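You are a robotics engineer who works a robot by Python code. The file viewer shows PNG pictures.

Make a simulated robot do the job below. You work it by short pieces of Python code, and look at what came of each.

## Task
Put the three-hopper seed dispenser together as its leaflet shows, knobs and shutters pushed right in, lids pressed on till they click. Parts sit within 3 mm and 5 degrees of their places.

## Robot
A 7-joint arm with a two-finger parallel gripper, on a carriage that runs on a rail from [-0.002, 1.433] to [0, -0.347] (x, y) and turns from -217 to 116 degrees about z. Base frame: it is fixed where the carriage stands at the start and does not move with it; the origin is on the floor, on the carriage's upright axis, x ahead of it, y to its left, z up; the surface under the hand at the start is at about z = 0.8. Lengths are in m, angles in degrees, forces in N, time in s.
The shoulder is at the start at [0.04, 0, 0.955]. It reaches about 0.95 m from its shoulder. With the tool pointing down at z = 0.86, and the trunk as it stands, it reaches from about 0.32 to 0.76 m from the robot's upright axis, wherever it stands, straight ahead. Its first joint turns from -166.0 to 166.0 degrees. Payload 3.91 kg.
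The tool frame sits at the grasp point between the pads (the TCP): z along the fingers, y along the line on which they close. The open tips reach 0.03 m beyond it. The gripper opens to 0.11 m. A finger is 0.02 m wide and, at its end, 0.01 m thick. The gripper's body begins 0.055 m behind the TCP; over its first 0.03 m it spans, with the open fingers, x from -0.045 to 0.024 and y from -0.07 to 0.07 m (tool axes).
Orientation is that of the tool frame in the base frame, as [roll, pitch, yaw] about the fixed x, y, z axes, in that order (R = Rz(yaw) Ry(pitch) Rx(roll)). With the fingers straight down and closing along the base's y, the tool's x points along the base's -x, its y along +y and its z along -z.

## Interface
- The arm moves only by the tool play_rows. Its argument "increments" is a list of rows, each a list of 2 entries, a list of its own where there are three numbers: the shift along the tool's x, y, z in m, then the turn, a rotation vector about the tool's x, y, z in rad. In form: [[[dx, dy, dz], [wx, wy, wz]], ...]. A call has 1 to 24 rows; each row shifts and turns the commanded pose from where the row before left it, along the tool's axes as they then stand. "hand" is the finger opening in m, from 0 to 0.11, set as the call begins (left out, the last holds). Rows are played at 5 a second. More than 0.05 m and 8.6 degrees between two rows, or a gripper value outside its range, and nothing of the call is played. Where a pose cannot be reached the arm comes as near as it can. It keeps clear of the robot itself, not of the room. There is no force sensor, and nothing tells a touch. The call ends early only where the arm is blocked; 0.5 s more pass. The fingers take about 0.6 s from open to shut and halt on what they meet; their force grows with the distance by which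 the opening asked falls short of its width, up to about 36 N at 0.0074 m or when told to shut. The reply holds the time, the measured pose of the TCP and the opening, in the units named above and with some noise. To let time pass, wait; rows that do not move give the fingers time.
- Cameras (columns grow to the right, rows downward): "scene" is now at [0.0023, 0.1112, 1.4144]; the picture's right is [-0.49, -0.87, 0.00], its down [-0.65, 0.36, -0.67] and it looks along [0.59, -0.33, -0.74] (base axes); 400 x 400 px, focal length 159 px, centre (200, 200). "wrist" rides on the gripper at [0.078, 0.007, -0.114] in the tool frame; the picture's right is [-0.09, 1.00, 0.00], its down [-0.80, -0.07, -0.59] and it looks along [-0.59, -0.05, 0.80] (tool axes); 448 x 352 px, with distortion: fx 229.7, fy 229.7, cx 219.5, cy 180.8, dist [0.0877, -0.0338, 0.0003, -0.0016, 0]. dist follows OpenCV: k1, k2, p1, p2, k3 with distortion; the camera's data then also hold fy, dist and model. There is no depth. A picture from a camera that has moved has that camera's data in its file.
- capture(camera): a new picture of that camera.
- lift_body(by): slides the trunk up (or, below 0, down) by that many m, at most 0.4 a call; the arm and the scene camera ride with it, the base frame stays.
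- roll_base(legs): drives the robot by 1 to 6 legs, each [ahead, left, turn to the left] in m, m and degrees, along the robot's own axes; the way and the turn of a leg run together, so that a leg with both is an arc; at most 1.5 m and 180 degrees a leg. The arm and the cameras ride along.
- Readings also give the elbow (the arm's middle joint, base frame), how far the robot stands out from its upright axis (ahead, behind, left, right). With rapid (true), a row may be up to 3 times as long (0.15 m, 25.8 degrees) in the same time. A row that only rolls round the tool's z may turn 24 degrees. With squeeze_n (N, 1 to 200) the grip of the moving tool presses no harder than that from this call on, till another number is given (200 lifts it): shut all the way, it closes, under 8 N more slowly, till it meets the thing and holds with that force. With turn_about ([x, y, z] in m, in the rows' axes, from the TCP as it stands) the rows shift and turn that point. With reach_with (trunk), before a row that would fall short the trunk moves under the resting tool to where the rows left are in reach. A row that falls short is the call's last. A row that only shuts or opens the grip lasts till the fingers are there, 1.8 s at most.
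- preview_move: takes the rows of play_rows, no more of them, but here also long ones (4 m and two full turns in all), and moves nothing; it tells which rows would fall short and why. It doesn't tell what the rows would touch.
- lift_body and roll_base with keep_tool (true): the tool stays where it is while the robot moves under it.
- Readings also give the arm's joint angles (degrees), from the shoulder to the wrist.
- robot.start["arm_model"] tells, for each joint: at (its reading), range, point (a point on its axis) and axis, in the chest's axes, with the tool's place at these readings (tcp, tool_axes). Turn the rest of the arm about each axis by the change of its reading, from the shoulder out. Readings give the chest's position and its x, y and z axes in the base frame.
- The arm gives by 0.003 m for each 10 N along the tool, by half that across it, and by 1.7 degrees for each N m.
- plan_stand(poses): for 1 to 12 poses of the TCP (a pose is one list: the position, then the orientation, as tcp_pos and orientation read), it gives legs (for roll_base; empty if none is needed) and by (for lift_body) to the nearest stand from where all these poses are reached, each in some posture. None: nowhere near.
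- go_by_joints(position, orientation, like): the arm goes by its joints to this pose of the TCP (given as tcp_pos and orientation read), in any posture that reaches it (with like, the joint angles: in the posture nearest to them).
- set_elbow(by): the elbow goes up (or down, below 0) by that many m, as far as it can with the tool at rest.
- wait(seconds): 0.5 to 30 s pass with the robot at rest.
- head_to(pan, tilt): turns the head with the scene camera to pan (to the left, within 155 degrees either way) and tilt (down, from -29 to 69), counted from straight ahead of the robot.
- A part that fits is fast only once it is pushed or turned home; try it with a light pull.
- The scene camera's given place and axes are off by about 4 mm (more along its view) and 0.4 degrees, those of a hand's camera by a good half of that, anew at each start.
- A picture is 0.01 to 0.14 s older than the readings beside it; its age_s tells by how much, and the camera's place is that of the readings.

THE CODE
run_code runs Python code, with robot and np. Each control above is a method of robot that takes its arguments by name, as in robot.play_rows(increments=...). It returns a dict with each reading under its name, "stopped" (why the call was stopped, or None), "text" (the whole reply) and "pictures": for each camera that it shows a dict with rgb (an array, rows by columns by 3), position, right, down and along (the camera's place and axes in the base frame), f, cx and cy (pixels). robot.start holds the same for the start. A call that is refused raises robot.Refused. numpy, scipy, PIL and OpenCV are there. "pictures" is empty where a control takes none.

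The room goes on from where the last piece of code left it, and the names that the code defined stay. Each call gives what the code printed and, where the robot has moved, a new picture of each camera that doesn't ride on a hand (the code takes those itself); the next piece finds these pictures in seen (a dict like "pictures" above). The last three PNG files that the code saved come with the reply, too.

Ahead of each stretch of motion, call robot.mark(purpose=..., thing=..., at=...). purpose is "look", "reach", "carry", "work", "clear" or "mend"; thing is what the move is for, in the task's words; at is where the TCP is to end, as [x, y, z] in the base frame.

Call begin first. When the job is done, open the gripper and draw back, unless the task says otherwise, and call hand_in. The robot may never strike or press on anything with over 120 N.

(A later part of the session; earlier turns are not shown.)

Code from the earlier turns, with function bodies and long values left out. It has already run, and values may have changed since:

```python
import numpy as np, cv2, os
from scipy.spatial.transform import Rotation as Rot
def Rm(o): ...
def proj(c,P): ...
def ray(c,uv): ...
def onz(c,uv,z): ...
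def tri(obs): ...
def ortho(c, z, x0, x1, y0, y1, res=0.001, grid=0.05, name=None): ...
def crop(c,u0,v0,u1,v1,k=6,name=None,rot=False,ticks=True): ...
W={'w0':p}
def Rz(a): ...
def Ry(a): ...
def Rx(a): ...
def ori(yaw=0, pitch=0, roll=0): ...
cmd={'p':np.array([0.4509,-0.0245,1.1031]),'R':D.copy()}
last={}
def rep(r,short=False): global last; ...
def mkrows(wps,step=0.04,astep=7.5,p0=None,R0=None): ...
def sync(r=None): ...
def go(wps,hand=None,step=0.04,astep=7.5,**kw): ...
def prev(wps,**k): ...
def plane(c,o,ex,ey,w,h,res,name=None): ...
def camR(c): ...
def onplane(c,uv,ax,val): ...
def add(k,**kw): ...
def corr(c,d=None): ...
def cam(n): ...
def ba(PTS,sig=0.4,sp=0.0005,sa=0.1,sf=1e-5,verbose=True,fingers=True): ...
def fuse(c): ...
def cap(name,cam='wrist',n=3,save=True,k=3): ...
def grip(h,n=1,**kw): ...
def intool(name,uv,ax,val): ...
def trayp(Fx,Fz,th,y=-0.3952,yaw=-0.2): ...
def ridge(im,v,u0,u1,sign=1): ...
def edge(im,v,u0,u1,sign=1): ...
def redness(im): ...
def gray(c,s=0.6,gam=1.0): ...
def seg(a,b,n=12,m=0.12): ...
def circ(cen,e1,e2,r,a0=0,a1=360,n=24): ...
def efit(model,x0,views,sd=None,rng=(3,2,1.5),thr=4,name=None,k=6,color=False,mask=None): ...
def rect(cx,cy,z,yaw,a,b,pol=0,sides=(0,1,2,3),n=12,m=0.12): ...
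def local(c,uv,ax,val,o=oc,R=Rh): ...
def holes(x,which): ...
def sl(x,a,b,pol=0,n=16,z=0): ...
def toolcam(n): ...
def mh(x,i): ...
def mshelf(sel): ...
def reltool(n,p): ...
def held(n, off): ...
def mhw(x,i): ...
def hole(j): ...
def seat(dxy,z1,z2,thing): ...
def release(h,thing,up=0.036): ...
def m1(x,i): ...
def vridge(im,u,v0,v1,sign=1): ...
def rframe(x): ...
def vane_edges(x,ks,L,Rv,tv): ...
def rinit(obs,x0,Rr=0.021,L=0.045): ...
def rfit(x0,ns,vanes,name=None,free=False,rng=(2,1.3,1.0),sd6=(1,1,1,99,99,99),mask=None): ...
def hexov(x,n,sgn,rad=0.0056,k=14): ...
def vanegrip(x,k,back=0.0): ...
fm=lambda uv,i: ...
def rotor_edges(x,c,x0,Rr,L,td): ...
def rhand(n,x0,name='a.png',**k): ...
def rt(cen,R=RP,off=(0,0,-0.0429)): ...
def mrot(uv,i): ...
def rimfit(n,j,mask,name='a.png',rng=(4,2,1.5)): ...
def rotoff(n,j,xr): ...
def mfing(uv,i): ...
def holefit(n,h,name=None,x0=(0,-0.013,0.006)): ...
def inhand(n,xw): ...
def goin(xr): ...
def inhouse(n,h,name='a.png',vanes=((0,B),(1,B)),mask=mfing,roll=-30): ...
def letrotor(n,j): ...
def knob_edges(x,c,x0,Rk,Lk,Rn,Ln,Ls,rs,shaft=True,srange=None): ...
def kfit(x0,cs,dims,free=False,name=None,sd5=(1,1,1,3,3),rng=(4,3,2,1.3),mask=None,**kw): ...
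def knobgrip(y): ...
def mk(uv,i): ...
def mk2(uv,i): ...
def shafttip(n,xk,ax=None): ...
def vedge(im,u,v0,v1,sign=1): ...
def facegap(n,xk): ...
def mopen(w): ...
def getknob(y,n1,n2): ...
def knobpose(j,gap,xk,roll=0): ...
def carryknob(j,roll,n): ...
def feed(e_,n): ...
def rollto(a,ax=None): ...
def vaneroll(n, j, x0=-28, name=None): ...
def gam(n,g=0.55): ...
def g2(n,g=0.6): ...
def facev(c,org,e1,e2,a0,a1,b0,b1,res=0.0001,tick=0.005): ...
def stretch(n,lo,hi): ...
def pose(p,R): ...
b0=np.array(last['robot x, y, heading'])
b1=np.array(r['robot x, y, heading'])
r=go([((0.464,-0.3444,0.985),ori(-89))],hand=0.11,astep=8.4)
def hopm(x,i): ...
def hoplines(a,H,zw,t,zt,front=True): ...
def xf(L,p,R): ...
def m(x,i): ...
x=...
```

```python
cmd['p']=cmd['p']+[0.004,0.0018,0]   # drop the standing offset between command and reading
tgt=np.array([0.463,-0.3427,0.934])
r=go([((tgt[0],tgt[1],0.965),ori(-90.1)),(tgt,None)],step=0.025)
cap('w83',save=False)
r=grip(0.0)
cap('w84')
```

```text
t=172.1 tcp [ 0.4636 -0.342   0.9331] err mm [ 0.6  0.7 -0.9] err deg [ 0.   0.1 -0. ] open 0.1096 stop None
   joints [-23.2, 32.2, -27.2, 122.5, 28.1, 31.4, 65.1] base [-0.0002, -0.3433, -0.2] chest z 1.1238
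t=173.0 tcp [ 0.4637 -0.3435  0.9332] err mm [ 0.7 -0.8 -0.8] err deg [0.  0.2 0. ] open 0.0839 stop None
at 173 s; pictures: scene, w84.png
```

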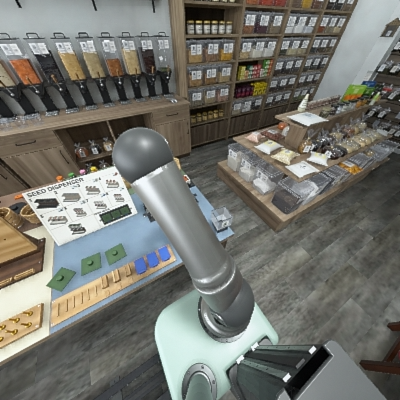

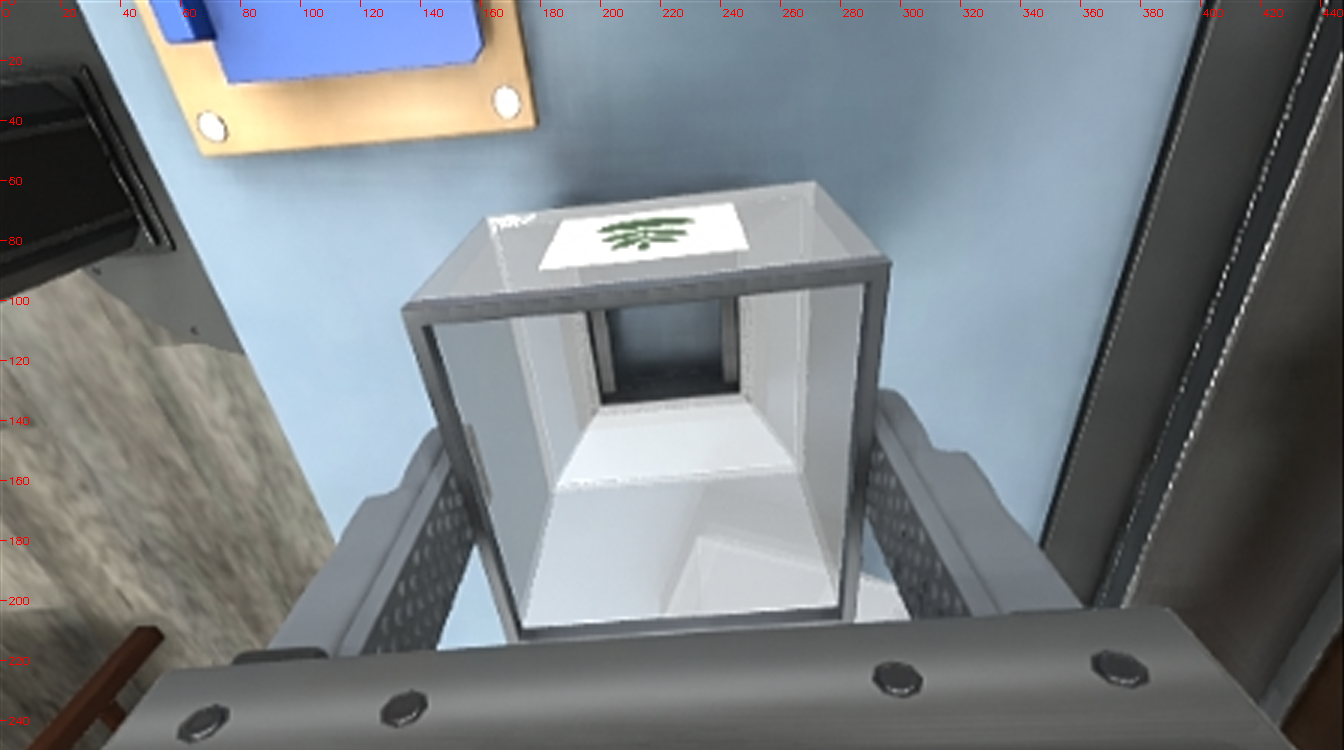

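```python
def hoplines(a,H,zw,t,zt,w=0.003,hb=0.003,inner=True):
    h=a/2; g=h-w; L=[]
    L+=[(*seg((-h,h,H-hb),(-h,-h,H-hb),20,0.06),0)]                 # lower edge of front rim band
    L+=[(*seg((-g,g,H),(-g,-g,H),20,0.06),0)]                       # inner top edge, front
    L+=[(*seg((-h,s*h,H),(h,s*h,H),20,0.04),0) for s in(1,-1)]      # outer side edges
    L+=[(*seg((g,g,H-hb),(g,-g,H-hb),20,0.06),0)]                   # lower edge of the inner back band
    L+=[(*seg((-g,s*g,H-hb),(g,s*g,H-hb),16,0.1),0) for s in(1,-1)] # lower edges of inner side bands
    L+=[(*seg((-h,h,zw),(-h,-h,zw),20,0.06),0)]
    L+=[(*seg((-h,s*h,zw),(-h,s*h,H),8,0.15),0) for s in(1,-1)]
    L+=[(*seg((t/2,-t/2,zt),(t/2,t/2,zt),16,0.1),0)]
    L+=[(*seg((t*0.02,s*t/2,zt),(t/2,s*t/2,zt),12,0.08),0) for s in(1,-1)]
    return L
def m(x,i): return xf(hoplines(*x[4:11]),np.array(x[:3]),Rz(x[3]))
mk=lambda uv,i: uv[:,1]<208
x=efit(m,[0.463,-0.3427,0.801,-90,0.084,0.125,0.0545,0.0485,0.028,0.003,0.003],[cam('w82'),cam('w83')],sd=[1,1,0.0005,9,0.001,0.002,0.002,0.01,0.002,0.001,0.001],rng=(1.5,1.2,1.0),color=True,name='a.png',k=6,mask=mk)
HDIM=x[4:11].copy()
def hopfit(n,x0=None,name='b.png',rng=(4,2,1.2,1.0),mask=mk):
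    def m(x,i): return xf(hoplines(*HDIM),np.array(x[:3]),Rot.from_rotvec(np.radians(x[3:6])).as_matrix())
    x0=[0,0,-0.132,0,0,0] if x0 is None else x0
    return efit(m,x0,[toolcam(n)],sd=[1,1,1,9,9,9],rng=rng,color=True,name=name,k=6,mask=mask)
hp83=hopfit('w83',name=None); hp84=hopfit('w84')
```

```text
fit [0.4631, -0.344, 0.8008, -89.7893, 0.0863, 0.1223, 0.0489, 0.0484, 0.0238, 0.0034, 0.0035] n 356 med px 0.2
fit [0.0017, 0.0007, -0.1315, 0.0218, -0.0708, 0.4519] n 195 med px 0.14
fit [0.0021, 0.0001, -0.1321, 0.1372, -0.1395, 0.3619] n 195 med px 0.17
at 173 s; pictures: a.png, b.png
```

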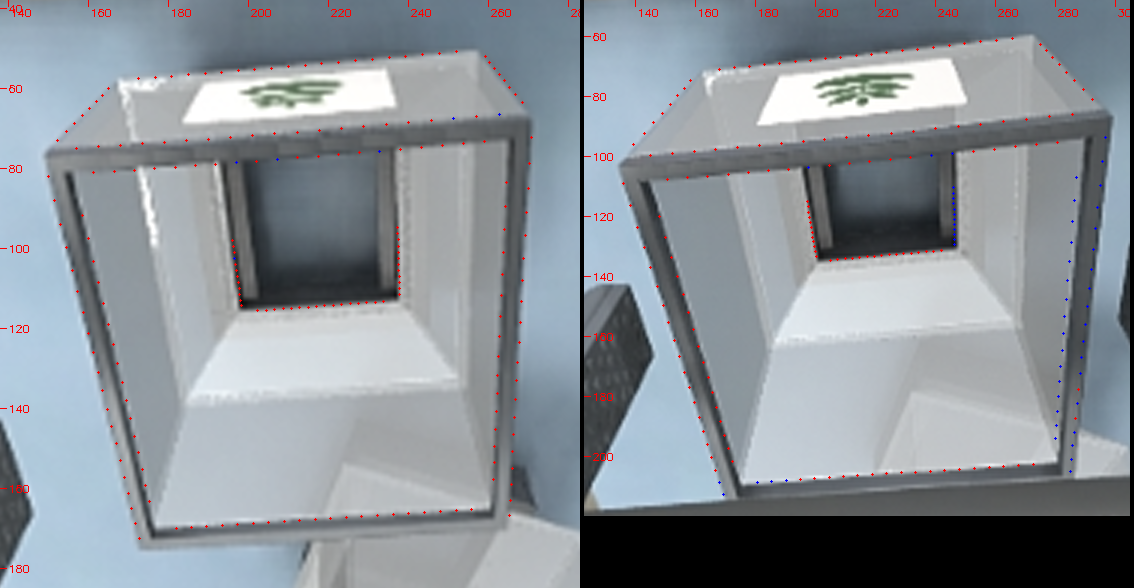

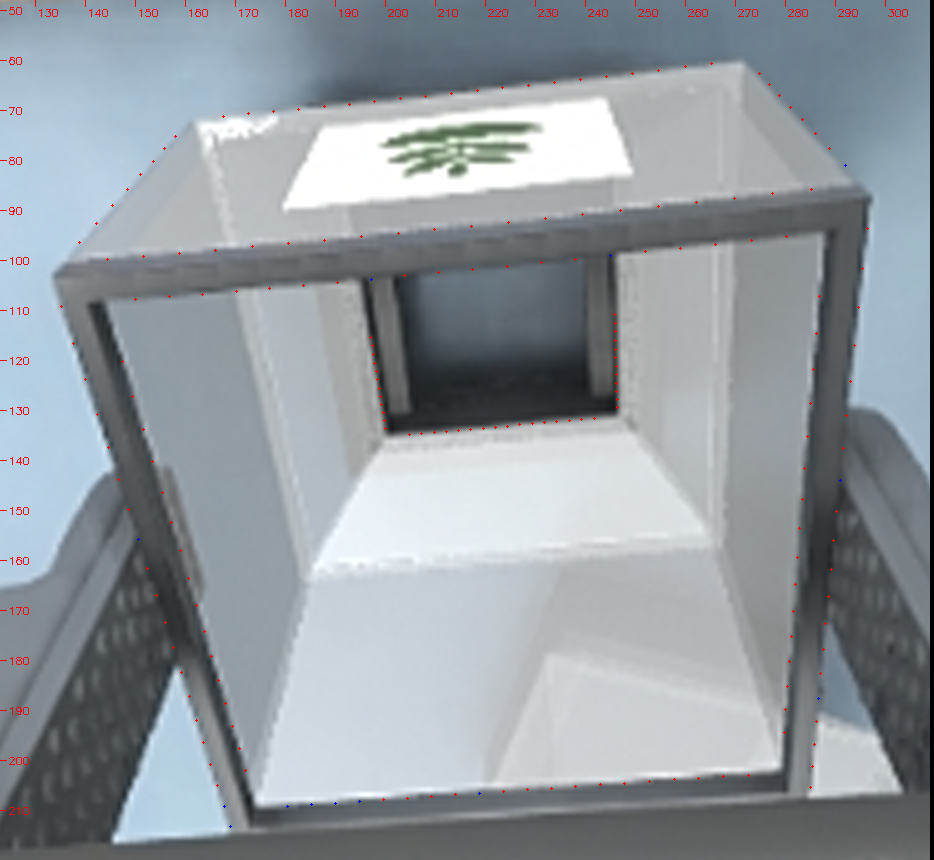

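```python
print(W['w84'].keys())
for n in ['w18','w19','w20','w24','w25','w26','w27','w55','w56','w57','w64']:
    print(n, W[n].get('opening'), W[n].get('tf'))
views=['w82','w83','w4','w16','w23']
def m(x,i):
    off=np.zeros(3) if i<2 else x[11+3*(i-2):14+3*(i-2)]
    a,H,zw,t,zt,w,hb=x[4:11]; h=a/2; g=h-w
    if i<2: L=hoplines(*x[4:11])
    elif views[i]=='w4':
        L=[(*seg((-h,h,H-hb),(-h,-h,H-hb),20,0.06),0),(*seg((-h,-h,H),(h*0.7,-h,H),20,0.04),0),(*seg((-g,-g,H-hb),(g*0.8,-g,H-hb),16,0.1),0),(*seg((-h,-h,zw),(-h,-h,H),8,0.15),0),(*seg((-h,h,zw),(h,h,zw),16,0.1),0),(*seg((t/2,-t/2,zt),(t/2,t/2,zt),16,0.1),0),(*seg((0,-t/2,zt),(t/2,-t/2,zt),12,0.08),0)]
    elif views[i]=='w16':
        L=[(*seg((-h,h,H),(-h,-h*0.3,H),20,0.06),0),(*seg((-g,g,H-hb),(-g,-g*0.3,H-hb),20,0.1),0),(*seg((-h,h,zw),(h,h,zw),20,0.06),0),(*seg((-g,g,H),(g,g,H),20,0.08),0),(*seg((-t/2,-t/2,zt),(-t/2,t/2*0.8,zt),16,0.1),0),(*seg((-t/2,-t/2,zt),(t/2*0.3,-t/2,zt),12,0.08),0)]
    else:
        L=[(*seg((-h,h,H-hb),(-h,-h,H-hb),20,0.1),0),(*seg((-g,g,H),(-g,-g,H),20,0.1),0),(*seg((-h,h,zw),(-h,-h,zw),20,0.06),0),(*seg((-h,-h,zw),(-h,-h,H),12,0.1),0),(*seg((-0.033,0.033,0),(-0.033,-0.033,0),12,0.1),0)]
    return xf(L,np.array(x[:3])+off,Rz(x[3]))
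x0=[0.4631,-0.3435,0.801,-89.8,0.085,0.124,0.053,0.0484,0.026,0.0034,0.0035]+[0.001,-0.0005,0]*3
x=efit(m,x0,[cam(v) for v in views],sd=[1,1,0.0005,9,0.002,0.003,0.003,0.01,0.003,0.001,0.001]+[0.0007]*9,rng=(2.5,1.5,1.2,1.0),color=True,name='a.png',k=6,mask=mk)
```

```text
dict_keys(['position', 'right', 'down', 'along', 'f', 'cx', 'cy', 'fy', 'dist', 'model', 'age_s', 'rgb', 'cmdp', 'cmdR', 'tcp', 'R', 'raw', 'Rf', 'tf'])
w18 None [ 0.69035357 -0.4623491   1.0441326 ]
w19 None [ 0.68366149 -0.51220598  1.01794109]
w20 None [ 0.6836792  -0.51554293  1.01521811]
w24 None [ 0.68504636 -0.41047823  1.01928401]
w25 None [ 0.68528941 -0.41111948  0.98774359]
w26 None [ 0.58908064 -0.14444408  0.92468544]
w27 None [ 0.68394229 -0.30603301  1.0183488 ]
w55 None [0.34785384 0.03070225 0.88981031]
w56 None [0.34502    0.02962025 0.85277021]
w57 None [ 0.57213724 -0.51555757  0.98379648]
w64 None [ 0.63693393 -0.50179221  1.04803071]
fit [0.4635, -0.3427, 0.7991, -89.676, 0.0849, 0.1273, 0.0542, 0.049, 0.028, 0.003, 0.0049, -0.0004, -0.0019, -0.0002, 0.0003, -0.0002, -0.0001, 0.001, -0.0012, 0.0012] n 656 med px 0.17
at 173 s; pictures: a.png
```

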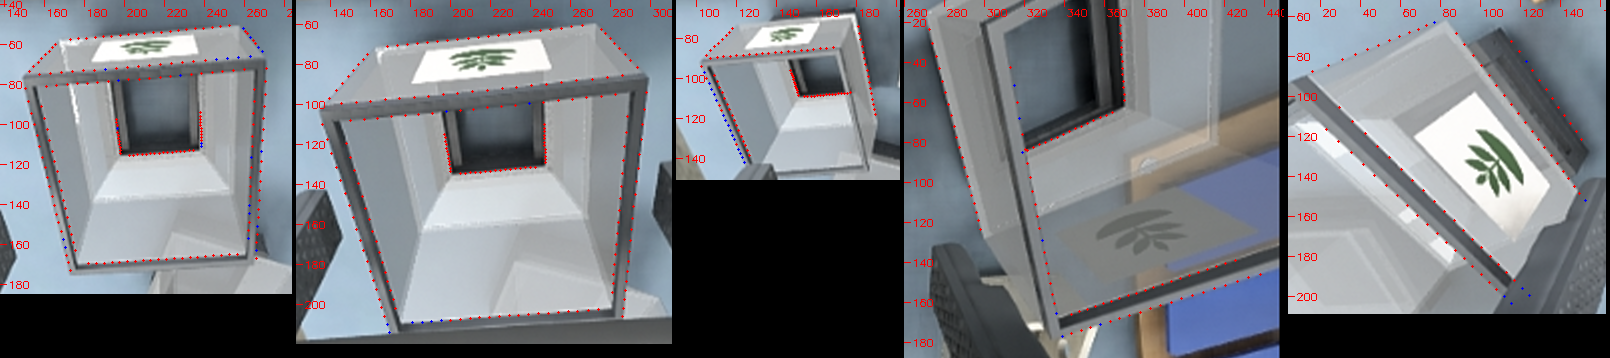

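```python
def hoplines(a,H,zw,t,zt,w=0.003,hb=0.003,aw=0.084):
    h=a/2; g=h-w; k=aw/2; L=[]
    L+=[(*seg((-h,h,H-hb),(-h,-h,H-hb),20,0.06),0)]
    L+=[(*seg((-g,g,H),(-g,-g,H),20,0.06),0)]
    L+=[(*seg((-h,s*h,H),(h,s*h,H),20,0.04),0) for s in(1,-1)]
    L+=[(*seg((g,g,H-hb),(g,-g,H-hb),20,0.06),0)]
    L+=[(*seg((-g,s*g,H-hb),(g,s*g,H-hb),16,0.1),0) for s in(1,-1)]
    L+=[(*seg((-k,k,zw),(-k,-k,zw),20,0.06),0)]
    L+=[(*seg((-k,s*k,zw),(-k,s*k,H),8,0.15),0) for s in(1,-1)]
    L+=[(*seg((t/2,-t/2,zt),(t/2,t/2,zt),16,0.1),0)]
    L+=[(*seg((t*0.02,s*t/2,zt),(t/2,s*t/2,zt),12,0.08),0) for s in(1,-1)]
    return L
def m(x,i): return xf(hoplines(*x[4:12]),np.array(x[:3])+(x[12:15] if i==0 else 0),Rz(x[3]))
x=efit(m,[0.4632,-0.3432,0.801,-89.8,0.085,0.1245,0.053,0.0484,0.026,0.003,0.004,0.0845,0,0,0],[cam('w82'),cam('w83')],sd=[1,1,0.0001,9,0.00005,0.003,0.004,0.01,0.004,0.001,0.001,0.001,0.0005,0.0005,0.0005],rng=(2,1.5,1.2,1.0),color=True,name='a.png',k=6,mask=mk)
HDIM=x[4:12].copy()
hp83=hopfit('w83',name=None); hp84=hopfit('w84',name=None)
HC=[np.array([0.686,-0.3073,0.9768]),np.array([0.6858,-0.4101,0.9768]),np.array([0.6858,-0.5146,0.9768])]
robot.mark(purpose='carry',thing='hopper',at=[0.685,-0.3073,1.103])
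wps=[((0.463,-0.340,0.975),ori(-90.1),0.03),((0.51,-0.312,1.09),ori(-40)),((0.59,-0.3073,1.135),ori(0)),((0.665,-0.3073,1.133),None),((0.685,-0.3073,1.126),None,0.02)]
prev(wps)
```

```text
fit [0.4637, -0.3428, 0.801, -89.8061, 0.085, 0.1252, 0.0515, 0.049, 0.0257, 0.003, 0.0049, 0.085, -0.0007, -0.0002, -0.0001] n 405 med px 0.15
fit [0.0008, 0.0009, -0.1323, 0.1031, -0.076, 0.4209] n 200 med px 0.1
fit [0.0012, 0.0002, -0.1329, 0.181, -0.1376, 0.31] n 199 med px 0.12
19 every row is in reach
at 173 s; pictures: scene, a.png
```

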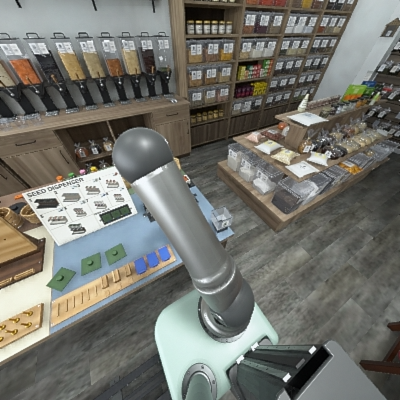

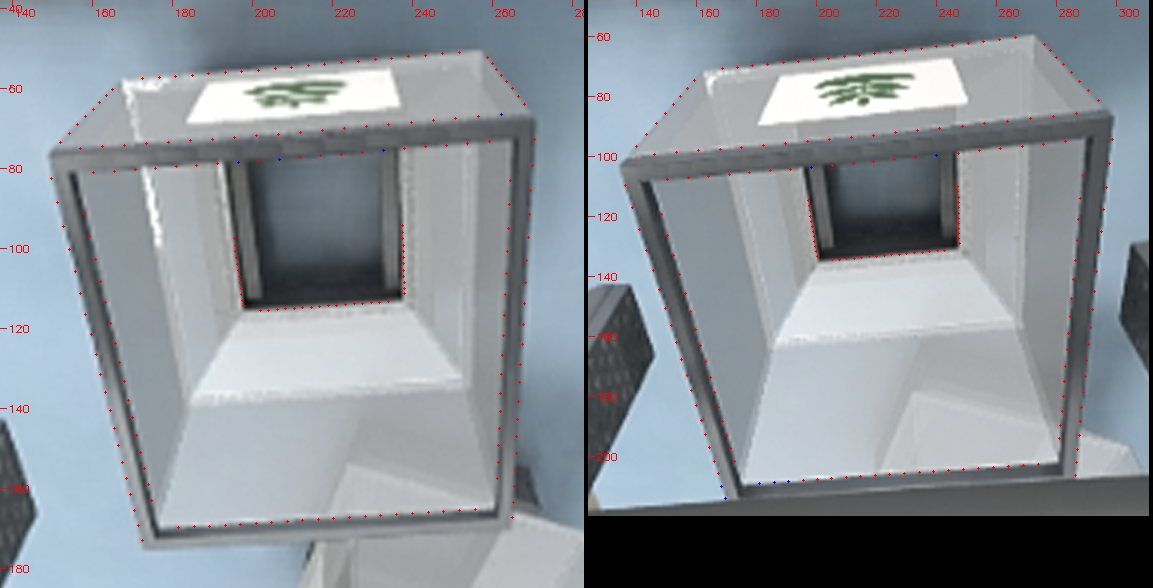

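```python
r=go(wps,astep=8.4)
cap('w85')
hp=hopfit('w85',hp84)
rimfit('w85',1,lambda uv,i:(uv[:,1]<207)&(uv[:,0]<150),name='a.png')
print('collar at',held('w85',hp[:3]))
```

```text
t=176.9 tcp [ 0.6845 -0.3066  1.1253] err mm [-0.5  0.7 -0.7] err deg [-0.1  0.2  0. ] open 0.0839 stop None
   joints [-11.4, 43.5, -15.5, 61.0, 10.6, 76.9, -2.5] base [-0.0002, -0.3433, -0.2] chest z 1.1239
fit [0.0014, 0.0003, -0.1331, 0.2174, -0.2206, 0.3013] n 193 med px 0.13
fit [0.6866, -0.4099, 0.9777, -0.0024] n 112 med px 0.14
collar at [ 0.68536098 -0.30720277  0.99269607]
at 177 s; pictures: scene, w85.png, b.png, a.png
```

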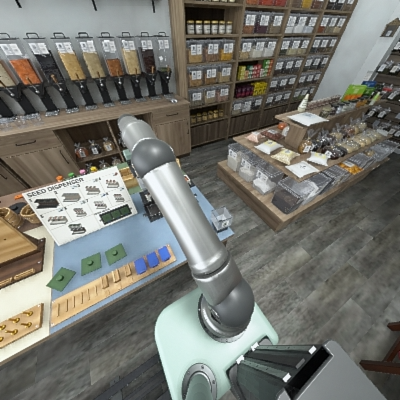

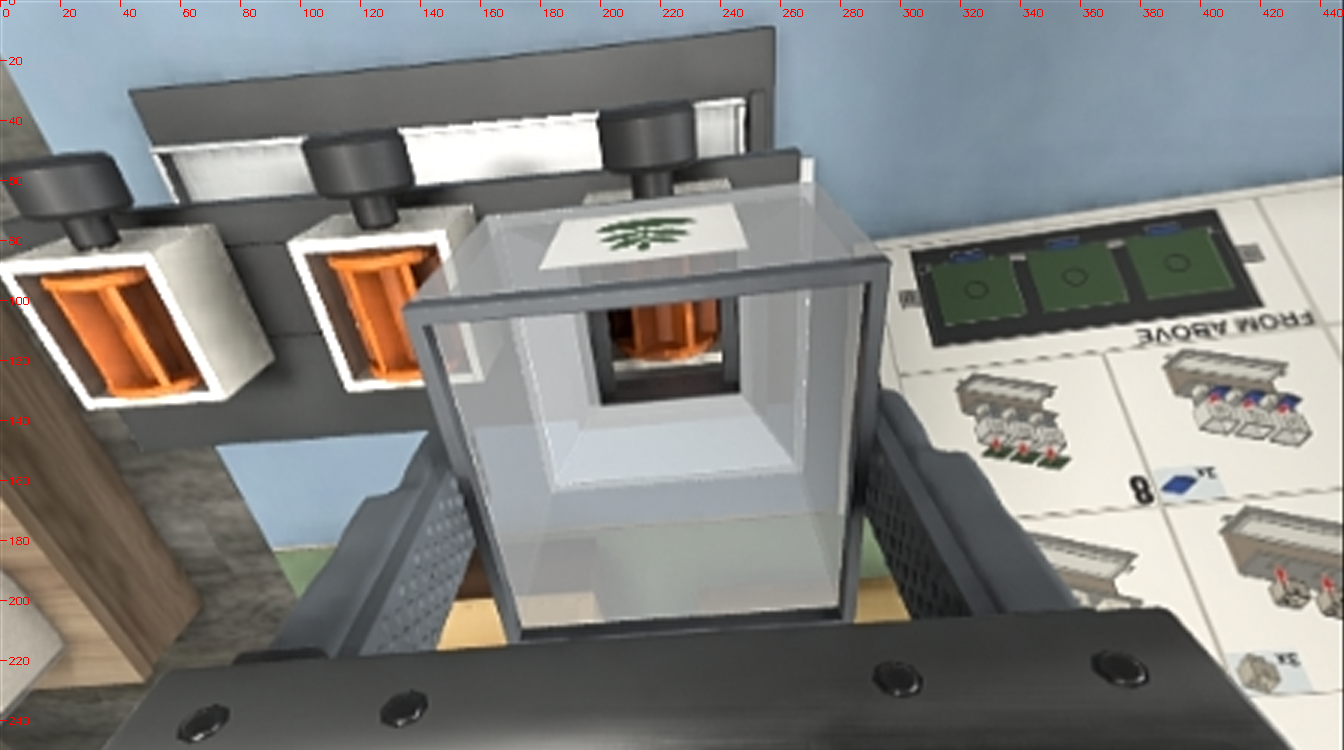

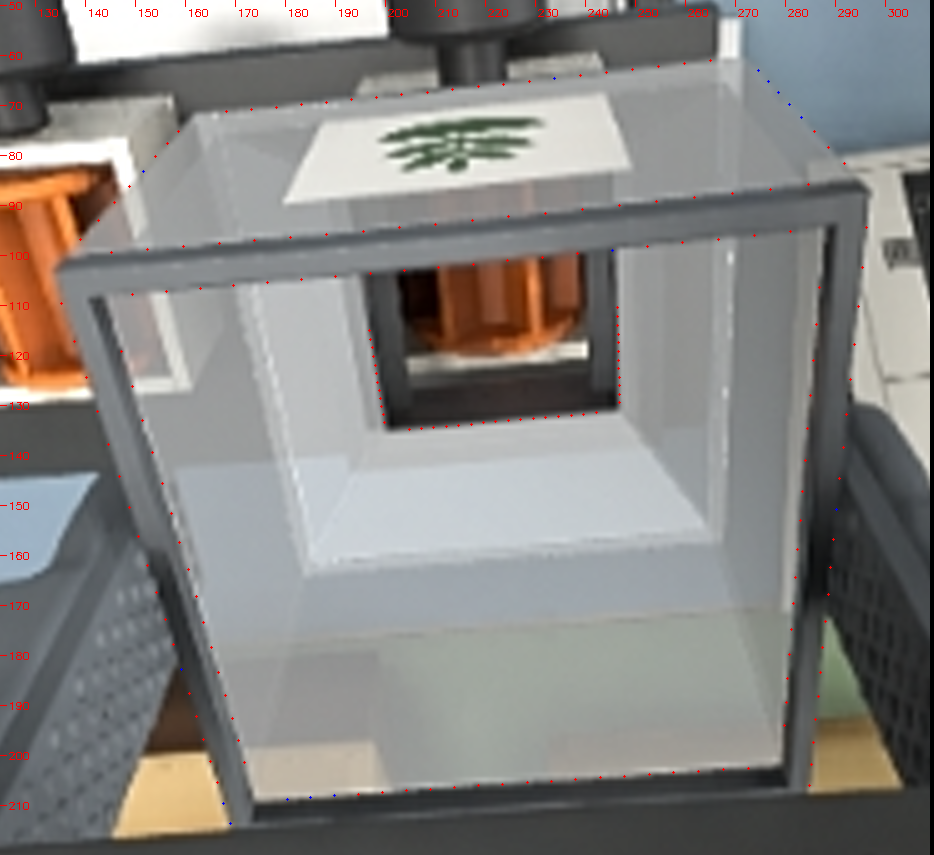

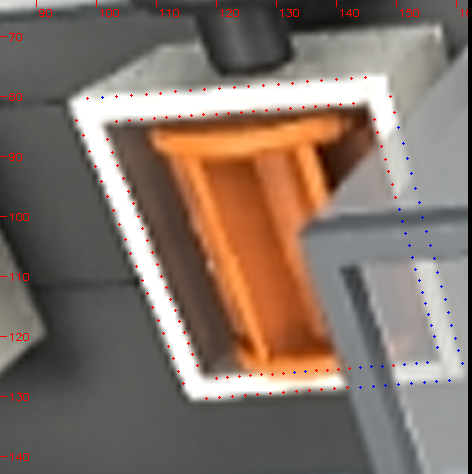

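```python
c=cam('w85')
def backrim(n,j,off,png='a.png'):
    def m(x,i):
        p=HC[j]+off+[x[0],0,0]
        return [(*seg(p+[0.028,-0.018,0],p+[0.028,0.018,0],14,0.05),0),(*seg(p+[0.024,0.013,0],p+[0.024,0.019,0],4,0.05),0),(*seg(p+[0.024,-0.019,0],p+[0.024,-0.013,0],4,0.05),0)]
    return efit(m,[0],[cam(n)],sd=[0.01],rng=(1.5,1.2),name=png,k=12)
backrim('w85',0,np.array([0.0008,0.0002,0.0009]))
print(W['w85']['tf'],cmd['p'])
```

```text
fit [-0.0004] n 22 med px 0.09
[ 0.68423121 -0.30716453  1.12579906] [ 0.685  -0.3073  1.126 ]
at 177 s; pictures: a.png
```

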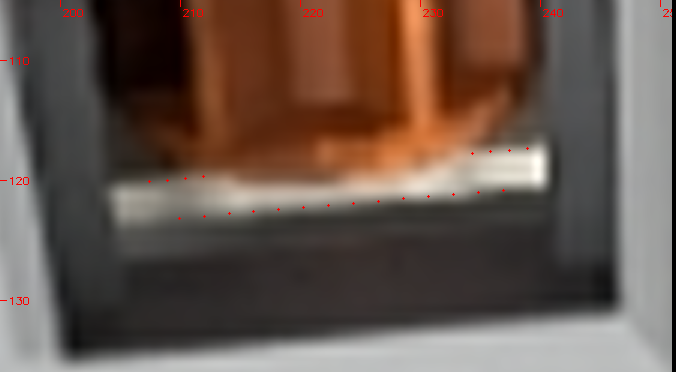

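```python
p_=cmd['p']+[0.0011,0,0]
r=go([((p_[0],p_[1],1.116),None,0.006),((p_[0],p_[1],1.1055),None,0.003)])
cap('w86')
hp2=hopfit('w86',hp,name=None)
rimfit('w86',1,lambda uv,i:(uv[:,1]<207)&(uv[:,0]<135),name=None)
print('collar at',held('w86',hp2[:3]))
```

```text
t=178.7 tcp [ 0.6868 -0.308   1.1037] err mm [ 0.7 -0.7 -1.8] err deg [-0.1  0.2  0. ] open 0.0839 stop None
   joints [-11.3, 44.5, -15.2, 62.3, 10.8, 74.6, -2.6] base [-0.0002, -0.3433, -0.2] chest z 1.1239
fit [0.0014, 0.0003, -0.1331, 0.1964, -0.2112, 0.3057] n 195 med px 0.12
fit [0.6858, -0.4094, 0.9772, -0.1958] n 100 med px 0.13
collar at [ 0.68698416 -0.30713118  0.97135621]
at 179 s; pictures: scene, w86.png
```

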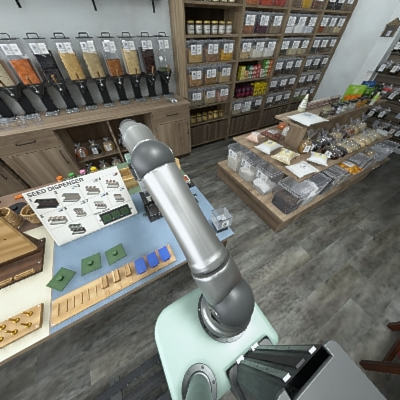

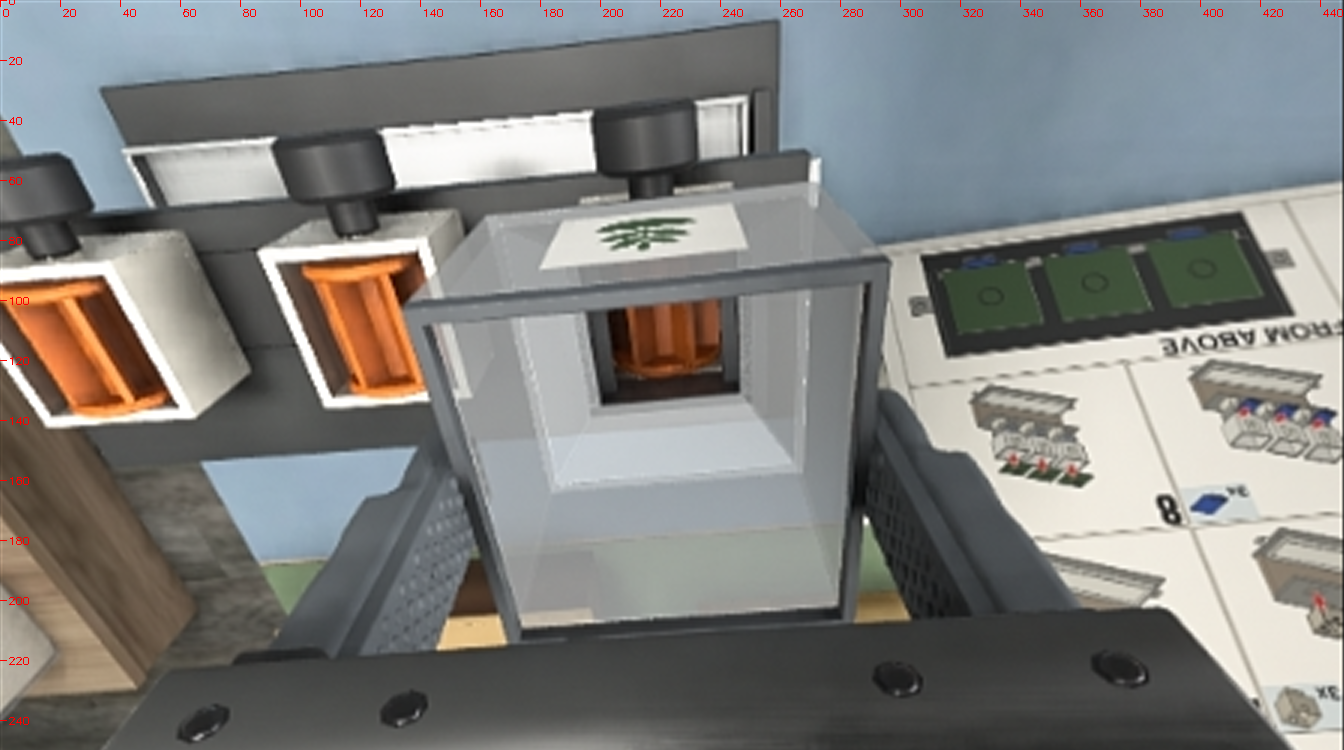

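```python
robot.mark(purpose='work',thing='hopper',at=[0.686,-0.3073,1.102])
r=go([((p_[0]-0.0005,p_[1],1.0995),None,0.003)])
cap('w87',save=False)
hp2=hopfit('w87',hp,name=None)
rimfit('w87',1,lambda uv,i:(uv[:,1]<207)&(uv[:,0]<135),name=None)
print('collar at',held('w87',hp2[:3]),W['w87']['tf'])
```

```text
t=179.5 tcp [ 0.6849 -0.3089  1.1013] err mm [-0.7 -1.6  1.8] err deg [-0.1  0.2 -0.1] open 0.0839 stop None
   joints [-11.3, 44.6, -15.2, 62.6, 10.8, 74.2, -2.7] base [-0.0002, -0.3433, -0.2] chest z 1.1241
fit [0.0014, 0.0003, -0.1331, 0.2081, -0.2141, 0.2996] n 192 med px 0.13
fit [0.6852, -0.4101, 0.9766, -0.2111] n 99 med px 0.11
collar at [ 0.68622839 -0.30838803  0.9682723 ] [ 0.68515516 -0.30831548  1.10133143]
at 180 s; pictures: scene
```

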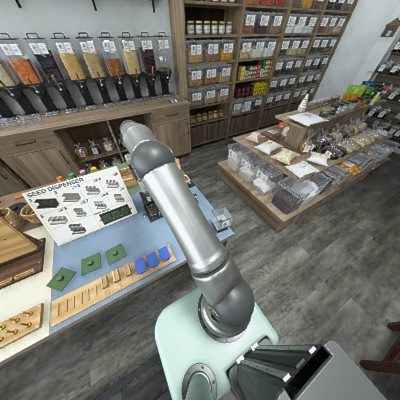

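```python
r=go([((cmd['p'][0]+0.0005,cmd['p'][1]+0.0008,1.0965),None,0.003)])
cap('w88',save=False)
hp2=hopfit('w88',hp,name=None)
rimfit('w88',1,lambda uv,i:(uv[:,1]<207)&(uv[:,0]<135),name=None)
print('collar at',held('w88',hp2[:3]),W['w88']['tf'])
```

```text
t=180.1 tcp [ 0.685  -0.3088  1.1013] err mm [-1.1 -2.3  4.8] err deg [-0.1  0.2 -0.1] open 0.0839 stop None
   joints [-11.3, 44.8, -15.1, 62.4, 10.8, 74.3, -2.6] base [-0.0002, -0.3433, -0.2] chest z 1.1255
fit [0.0014, 0.0003, -0.1331, 0.1934, -0.2099, 0.305] n 197 med px 0.13
fit [0.6852, -0.41, 0.9768, -0.2162] n 100 med px 0.15
collar at [ 0.68628016 -0.3083323   0.96824507] [ 0.68523348 -0.30819398  1.10131849]
at 180 s; pictures: scene
```

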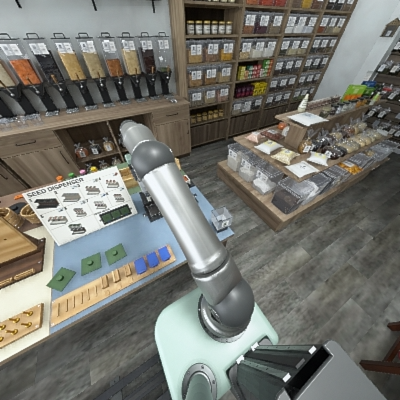

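```python
HP=[None]*3; HP[0]=held('w88',hp2[:3])
robot.mark(purpose='clear',thing='hopper',at=[0.685,-0.3083,1.137])
r=go([((0.6852,-0.3078,1.1025),None)],hand=0.11)
r=go([((0.685,-0.3078,1.137),None,0.02)])
cap('w89',save=False)
robot.mark(purpose='reach',thing='hopper',at=[0.491,-0.462,0.934])
r=go([((0.60,-0.36,1.13),ori(-7)),((0.52,-0.44,1.04),ori(-18)),((0.491,-0.462,0.985),ori(-22))])
cap('w90')
```

```text
t=180.9 tcp [ 0.6852 -0.3076  1.1032] err mm [0.  0.2 0.7] err deg [-0.1  0.2  0. ] open 0.1097 stop None
   joints [-11.3, 44.6, -15.1, 62.5, 10.7, 74.3, -2.7] base [-0.0002, -0.3433, -0.2] chest z 1.1253
t=181.8 tcp [ 0.6844 -0.3093  1.1381] err mm [-0.6 -1.5  1.1] err deg [-0.1  0.2 -0.1] open 0.1097 stop None
   joints [-11.0, 43.3, -15.2, 59.2, 10.3, 78.8, -2.3] base [-0.0002, -0.3433, -0.2] chest z 1.1253
t=184.1 tcp [ 0.4915 -0.4637  0.9853] err mm [ 0.5 -1.7  0.3] err deg [ 0. -0. -0.] open 0.1097 stop None
   joints [-2.8, 29.0, -21.6, 113.0, 15.9, 40.8, -6.5] base [-0.0002, -0.3433, -0.2] chest z 1.1249
at 184 s; pictures: scene, w90.png
```

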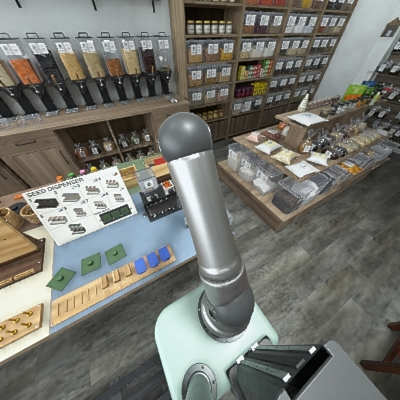

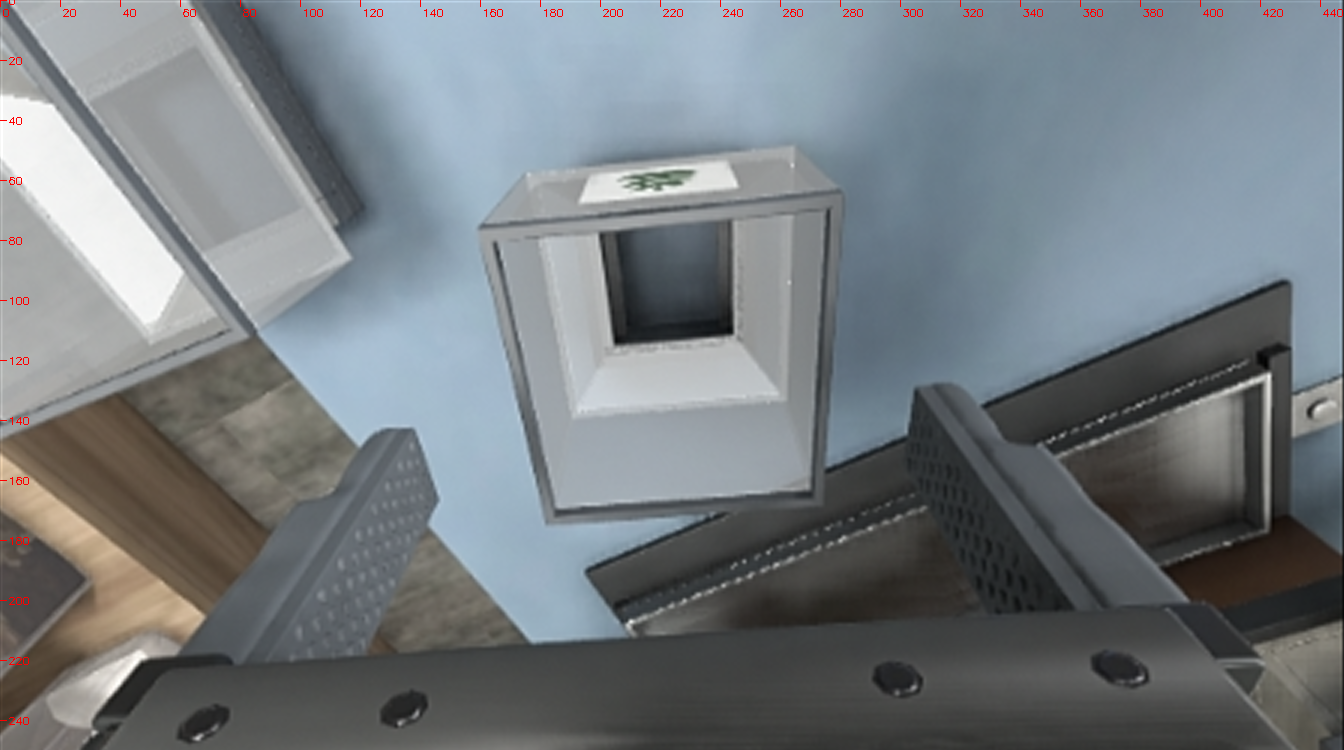

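```python
def hopw(n,x0,name='a.png',rng=(5,3,1.5,1.2)):
    def m(x,i): return xf(hoplines(*HDIM),np.array(x[:3]),Rz(x[3]))
    return efit(m,x0,[cam(n)],sd=[1,1,0.002,9],rng=rng,color=True,name=name,k=6,mask=mk)
q=onz(cam('w90'),[(159.3,76),(281.5,64),(274.3,168.5),(182,174.5)],0.926); print(q,q.mean(0),np.degrees(np.arctan2(*(q[3]-q[0]+q[2]-q[1])[1::-1])))
x=hopw('w90',[*q.mean(0)[:2],0.801,np.degrees(np.arctan2(*(q[3]-q[0]+q[2]-q[1])[1::-1]))],rng=(2,1.5,1.2))
print(W['w90']['tf'])
q3=onz(cam('w90'),[(83.5,112.5),(0,146.5),(3,0)],0.926); print(q3, np.degrees(np.arctan2(*(q3[0]-q3[2])[1::-1])))
print(onz(cam('w90'),[(117.5,86),(65,3)],0.8525))
print(onz(cam('w90'),[(121.5,68.5),(76,0)],0.801))
```

```text
[[ 0.43669708 -0.48405497  0.926     ]
 [ 0.46842358 -0.40599603  0.926     ]
 [ 0.54722507 -0.43780617  0.926     ]
 [ 0.51455348 -0.51613349  0.926     ]] [ 0.4917248  -0.46099767  0.926     ] -22.186754270420025
fit [0.492, -0.4614, 0.8005, -22.1769] n 206 med px 0.16
[ 0.49112321 -0.46361112  0.98567507]
[[ 0.43247132 -0.55057336  0.926     ]
 [ 0.42403451 -0.63191952  0.926     ]
 [ 0.36414655 -0.53984368  0.926     ]] -8.924804955777358
[[ 0.43231098 -0.55067422  0.8525    ]
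 [ 0.36418857 -0.54322824  0.8525    ]]
[[ 0.42203145 -0.55827209  0.801     ]
 [ 0.35548835 -0.55544064  0.801     ]]
at 184 s; pictures: a.png
```

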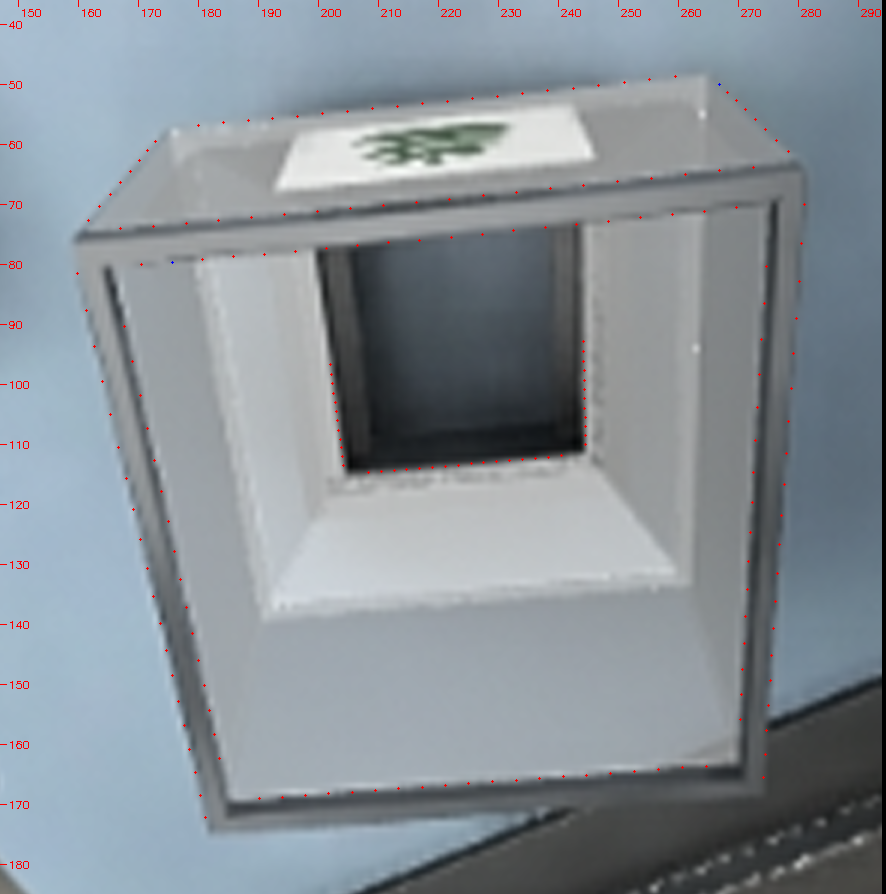

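```python
d=np.array([0.492,-0.4614])-W['w90']['tf'][:2]
tgt=np.array([*(cmd['p'][:2]+d*0.8),0.9362])
r=go([((tgt[0],tgt[1],0.965),ori(-22.2)),(tgt,None)],step=0.025)
r=grip(0.0)
cap('w91',save=False)
hp=hopfit('w91',[0,0,-0.135,0,0,0])
```

```text
t=185.1 tcp [ 0.4924 -0.4608  0.9382] err mm [ 0.7 -0.6  2. ] err deg [0.  0.1 0.2] open 0.1097 stop None
   joints [-0.8, 34.4, -18.8, 113.9, 18.6, 34.7, -8.4] base [-0.0002, -0.3433, -0.2] chest z 1.1249
t=186.0 tcp [ 0.4924 -0.4609  0.9382] err mm [ 0.7 -0.7  2. ] err deg [0.  0.1 0.2] open 0.0835 stop None
fit [0.0013, -0.0004, -0.1363, -0.1311, -0.1173, -0.2254] n 199 med px 0.16
at 186 s; pictures: scene, b.png
```

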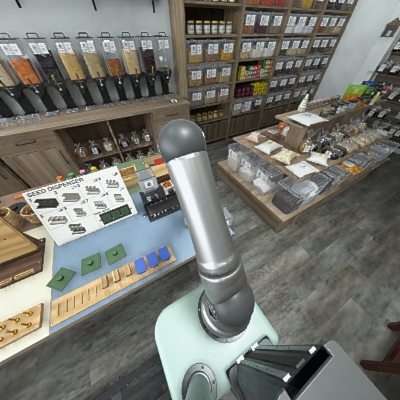

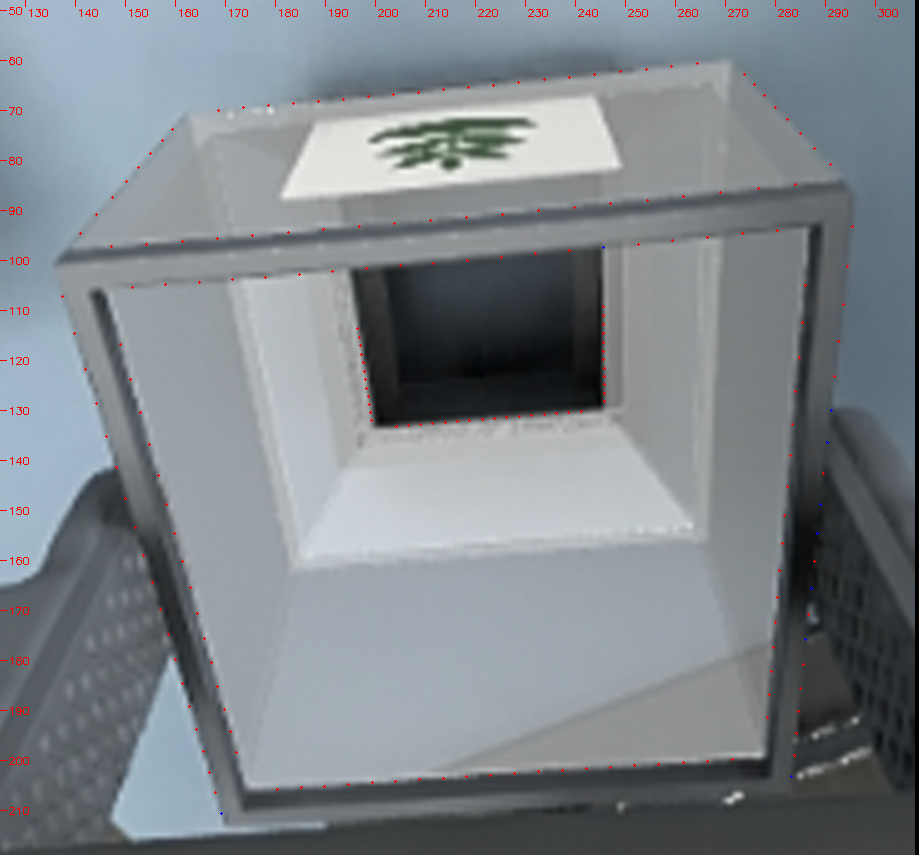

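```python
robot.mark(purpose='carry',thing='hopper',at=[0.685,-0.410,1.105])
wps=[((0.492,-0.459,0.98),None,0.03),((0.52,-0.43,1.09),ori(-8)),((0.585,-0.4105,1.136),ori(0)),((0.665,-0.4102,1.135),None),((0.6845,-0.4102,1.128),None,0.02)]
rows,_=mkrows(wps,0.04,8.4); t=robot.preview_move(increments=rows)['text']; print(t)
if 'every row' in t:
    r=go(wps,astep=8.4)
    cap('w92')
    hp=hopfit('w92',hp,name=None)
    f=rimfit('w92',2,lambda uv,i:(uv[:,1]<207)&(uv[:,0]<140),name=None)
    off=f[:3]-HC[2]; print('off',off)
    bx=backrim('w92',1,off)
    print('collar at',held('w92',hp[:3]),'housing',HC[1]+off+[bx[0],0,0])
```

```text
every row is in reach
t=189.1 tcp [ 0.6853 -0.4119  1.1293] err mm [ 0.8 -1.7  1.3] err deg [-0.1  0.3  0.1] open 0.0835 stop None
   joints [-1.8, 44.3, -15.2, 58.7, 10.6, 78.5, -11.6] base [-0.0002, -0.3433, -0.2] chest z 1.1249
fit [0.0013, -0.0002, -0.1364, -0.0734, -0.1015, -0.2232] n 199 med px 0.13
fit [0.6863, -0.5152, 0.9789, -0.2317] n 99 med px 0.14
off [ 0.00046582 -0.00056579  0.00209025]
fit [-0.0002] n 22 med px 0.08
collar at [ 0.68645808 -0.41193527  0.99268126] housing [ 0.68605875 -0.41066579  0.97889025]
at 189 s; pictures: scene, w92.png, a.png
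```

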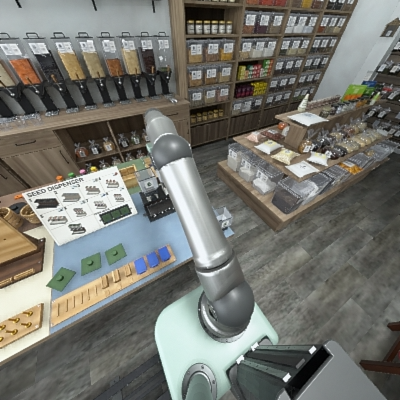

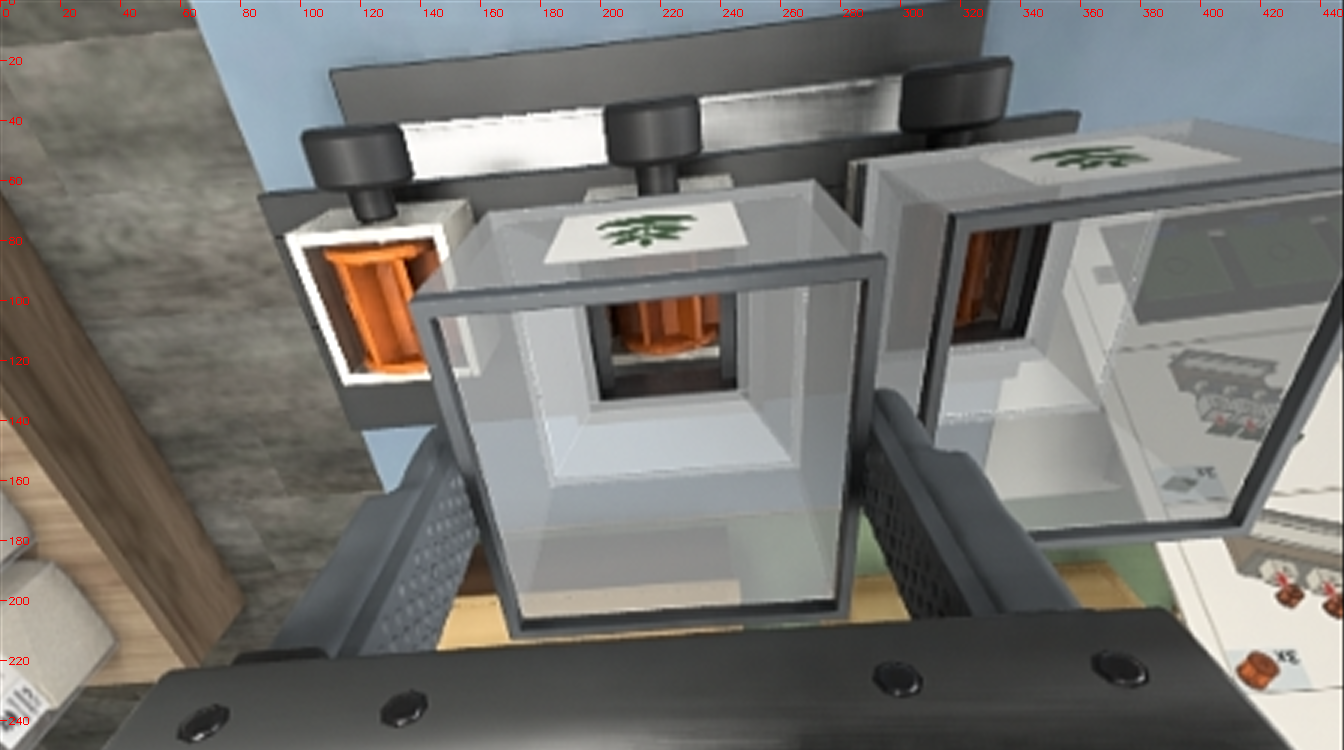

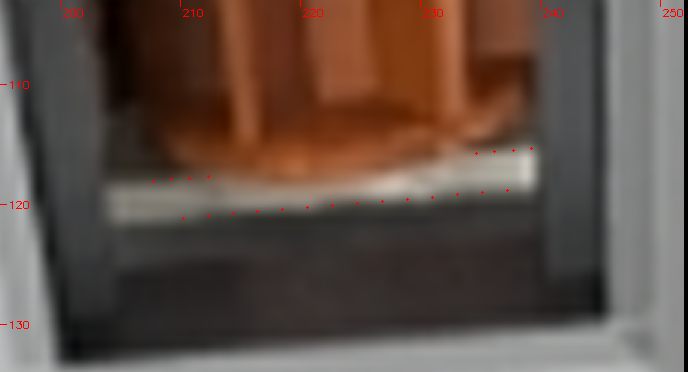

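```python
def yknob(n,j,png='a.png'):
    def m(x,i):
        p=np.array([HC[j][0],x[0],0.9636]); L=[]
        for s in(1,-1):
            L+=[(*seg(p+[-0.054,s*0.0165,0],p+[-0.041,s*0.0165,0],8,0.1),0)]
        for s in(1,-1):
            L+=[(*seg([HC[j][0]-0.028,x[1]+s*0.028,0.936],[HC[j][0]-0.028,x[1]+s*0.028,0.95],4,0.1),0)]
        return L
    return efit(m,[HC[j][1]-0.001]*2,[cam(n)],sd=[0.01,0.01],rng=(2.5,1.5,1.2),name=png,k=12)
yknob('w85',0,None); yknob('w86',0,None); yknob('w88',0,None); yknob('w92',1)
```

```text
fit [-0.3086, -0.3075] n 24 med px 0.26
fit [-0.3086, -0.3074] n 24 med px 0.15
fit [-0.3091, -0.3078] n 23 med px 0.25
fit [-0.4111, -0.4111] n 24 med px 0.28
at 189 s; pictures: a.png
```

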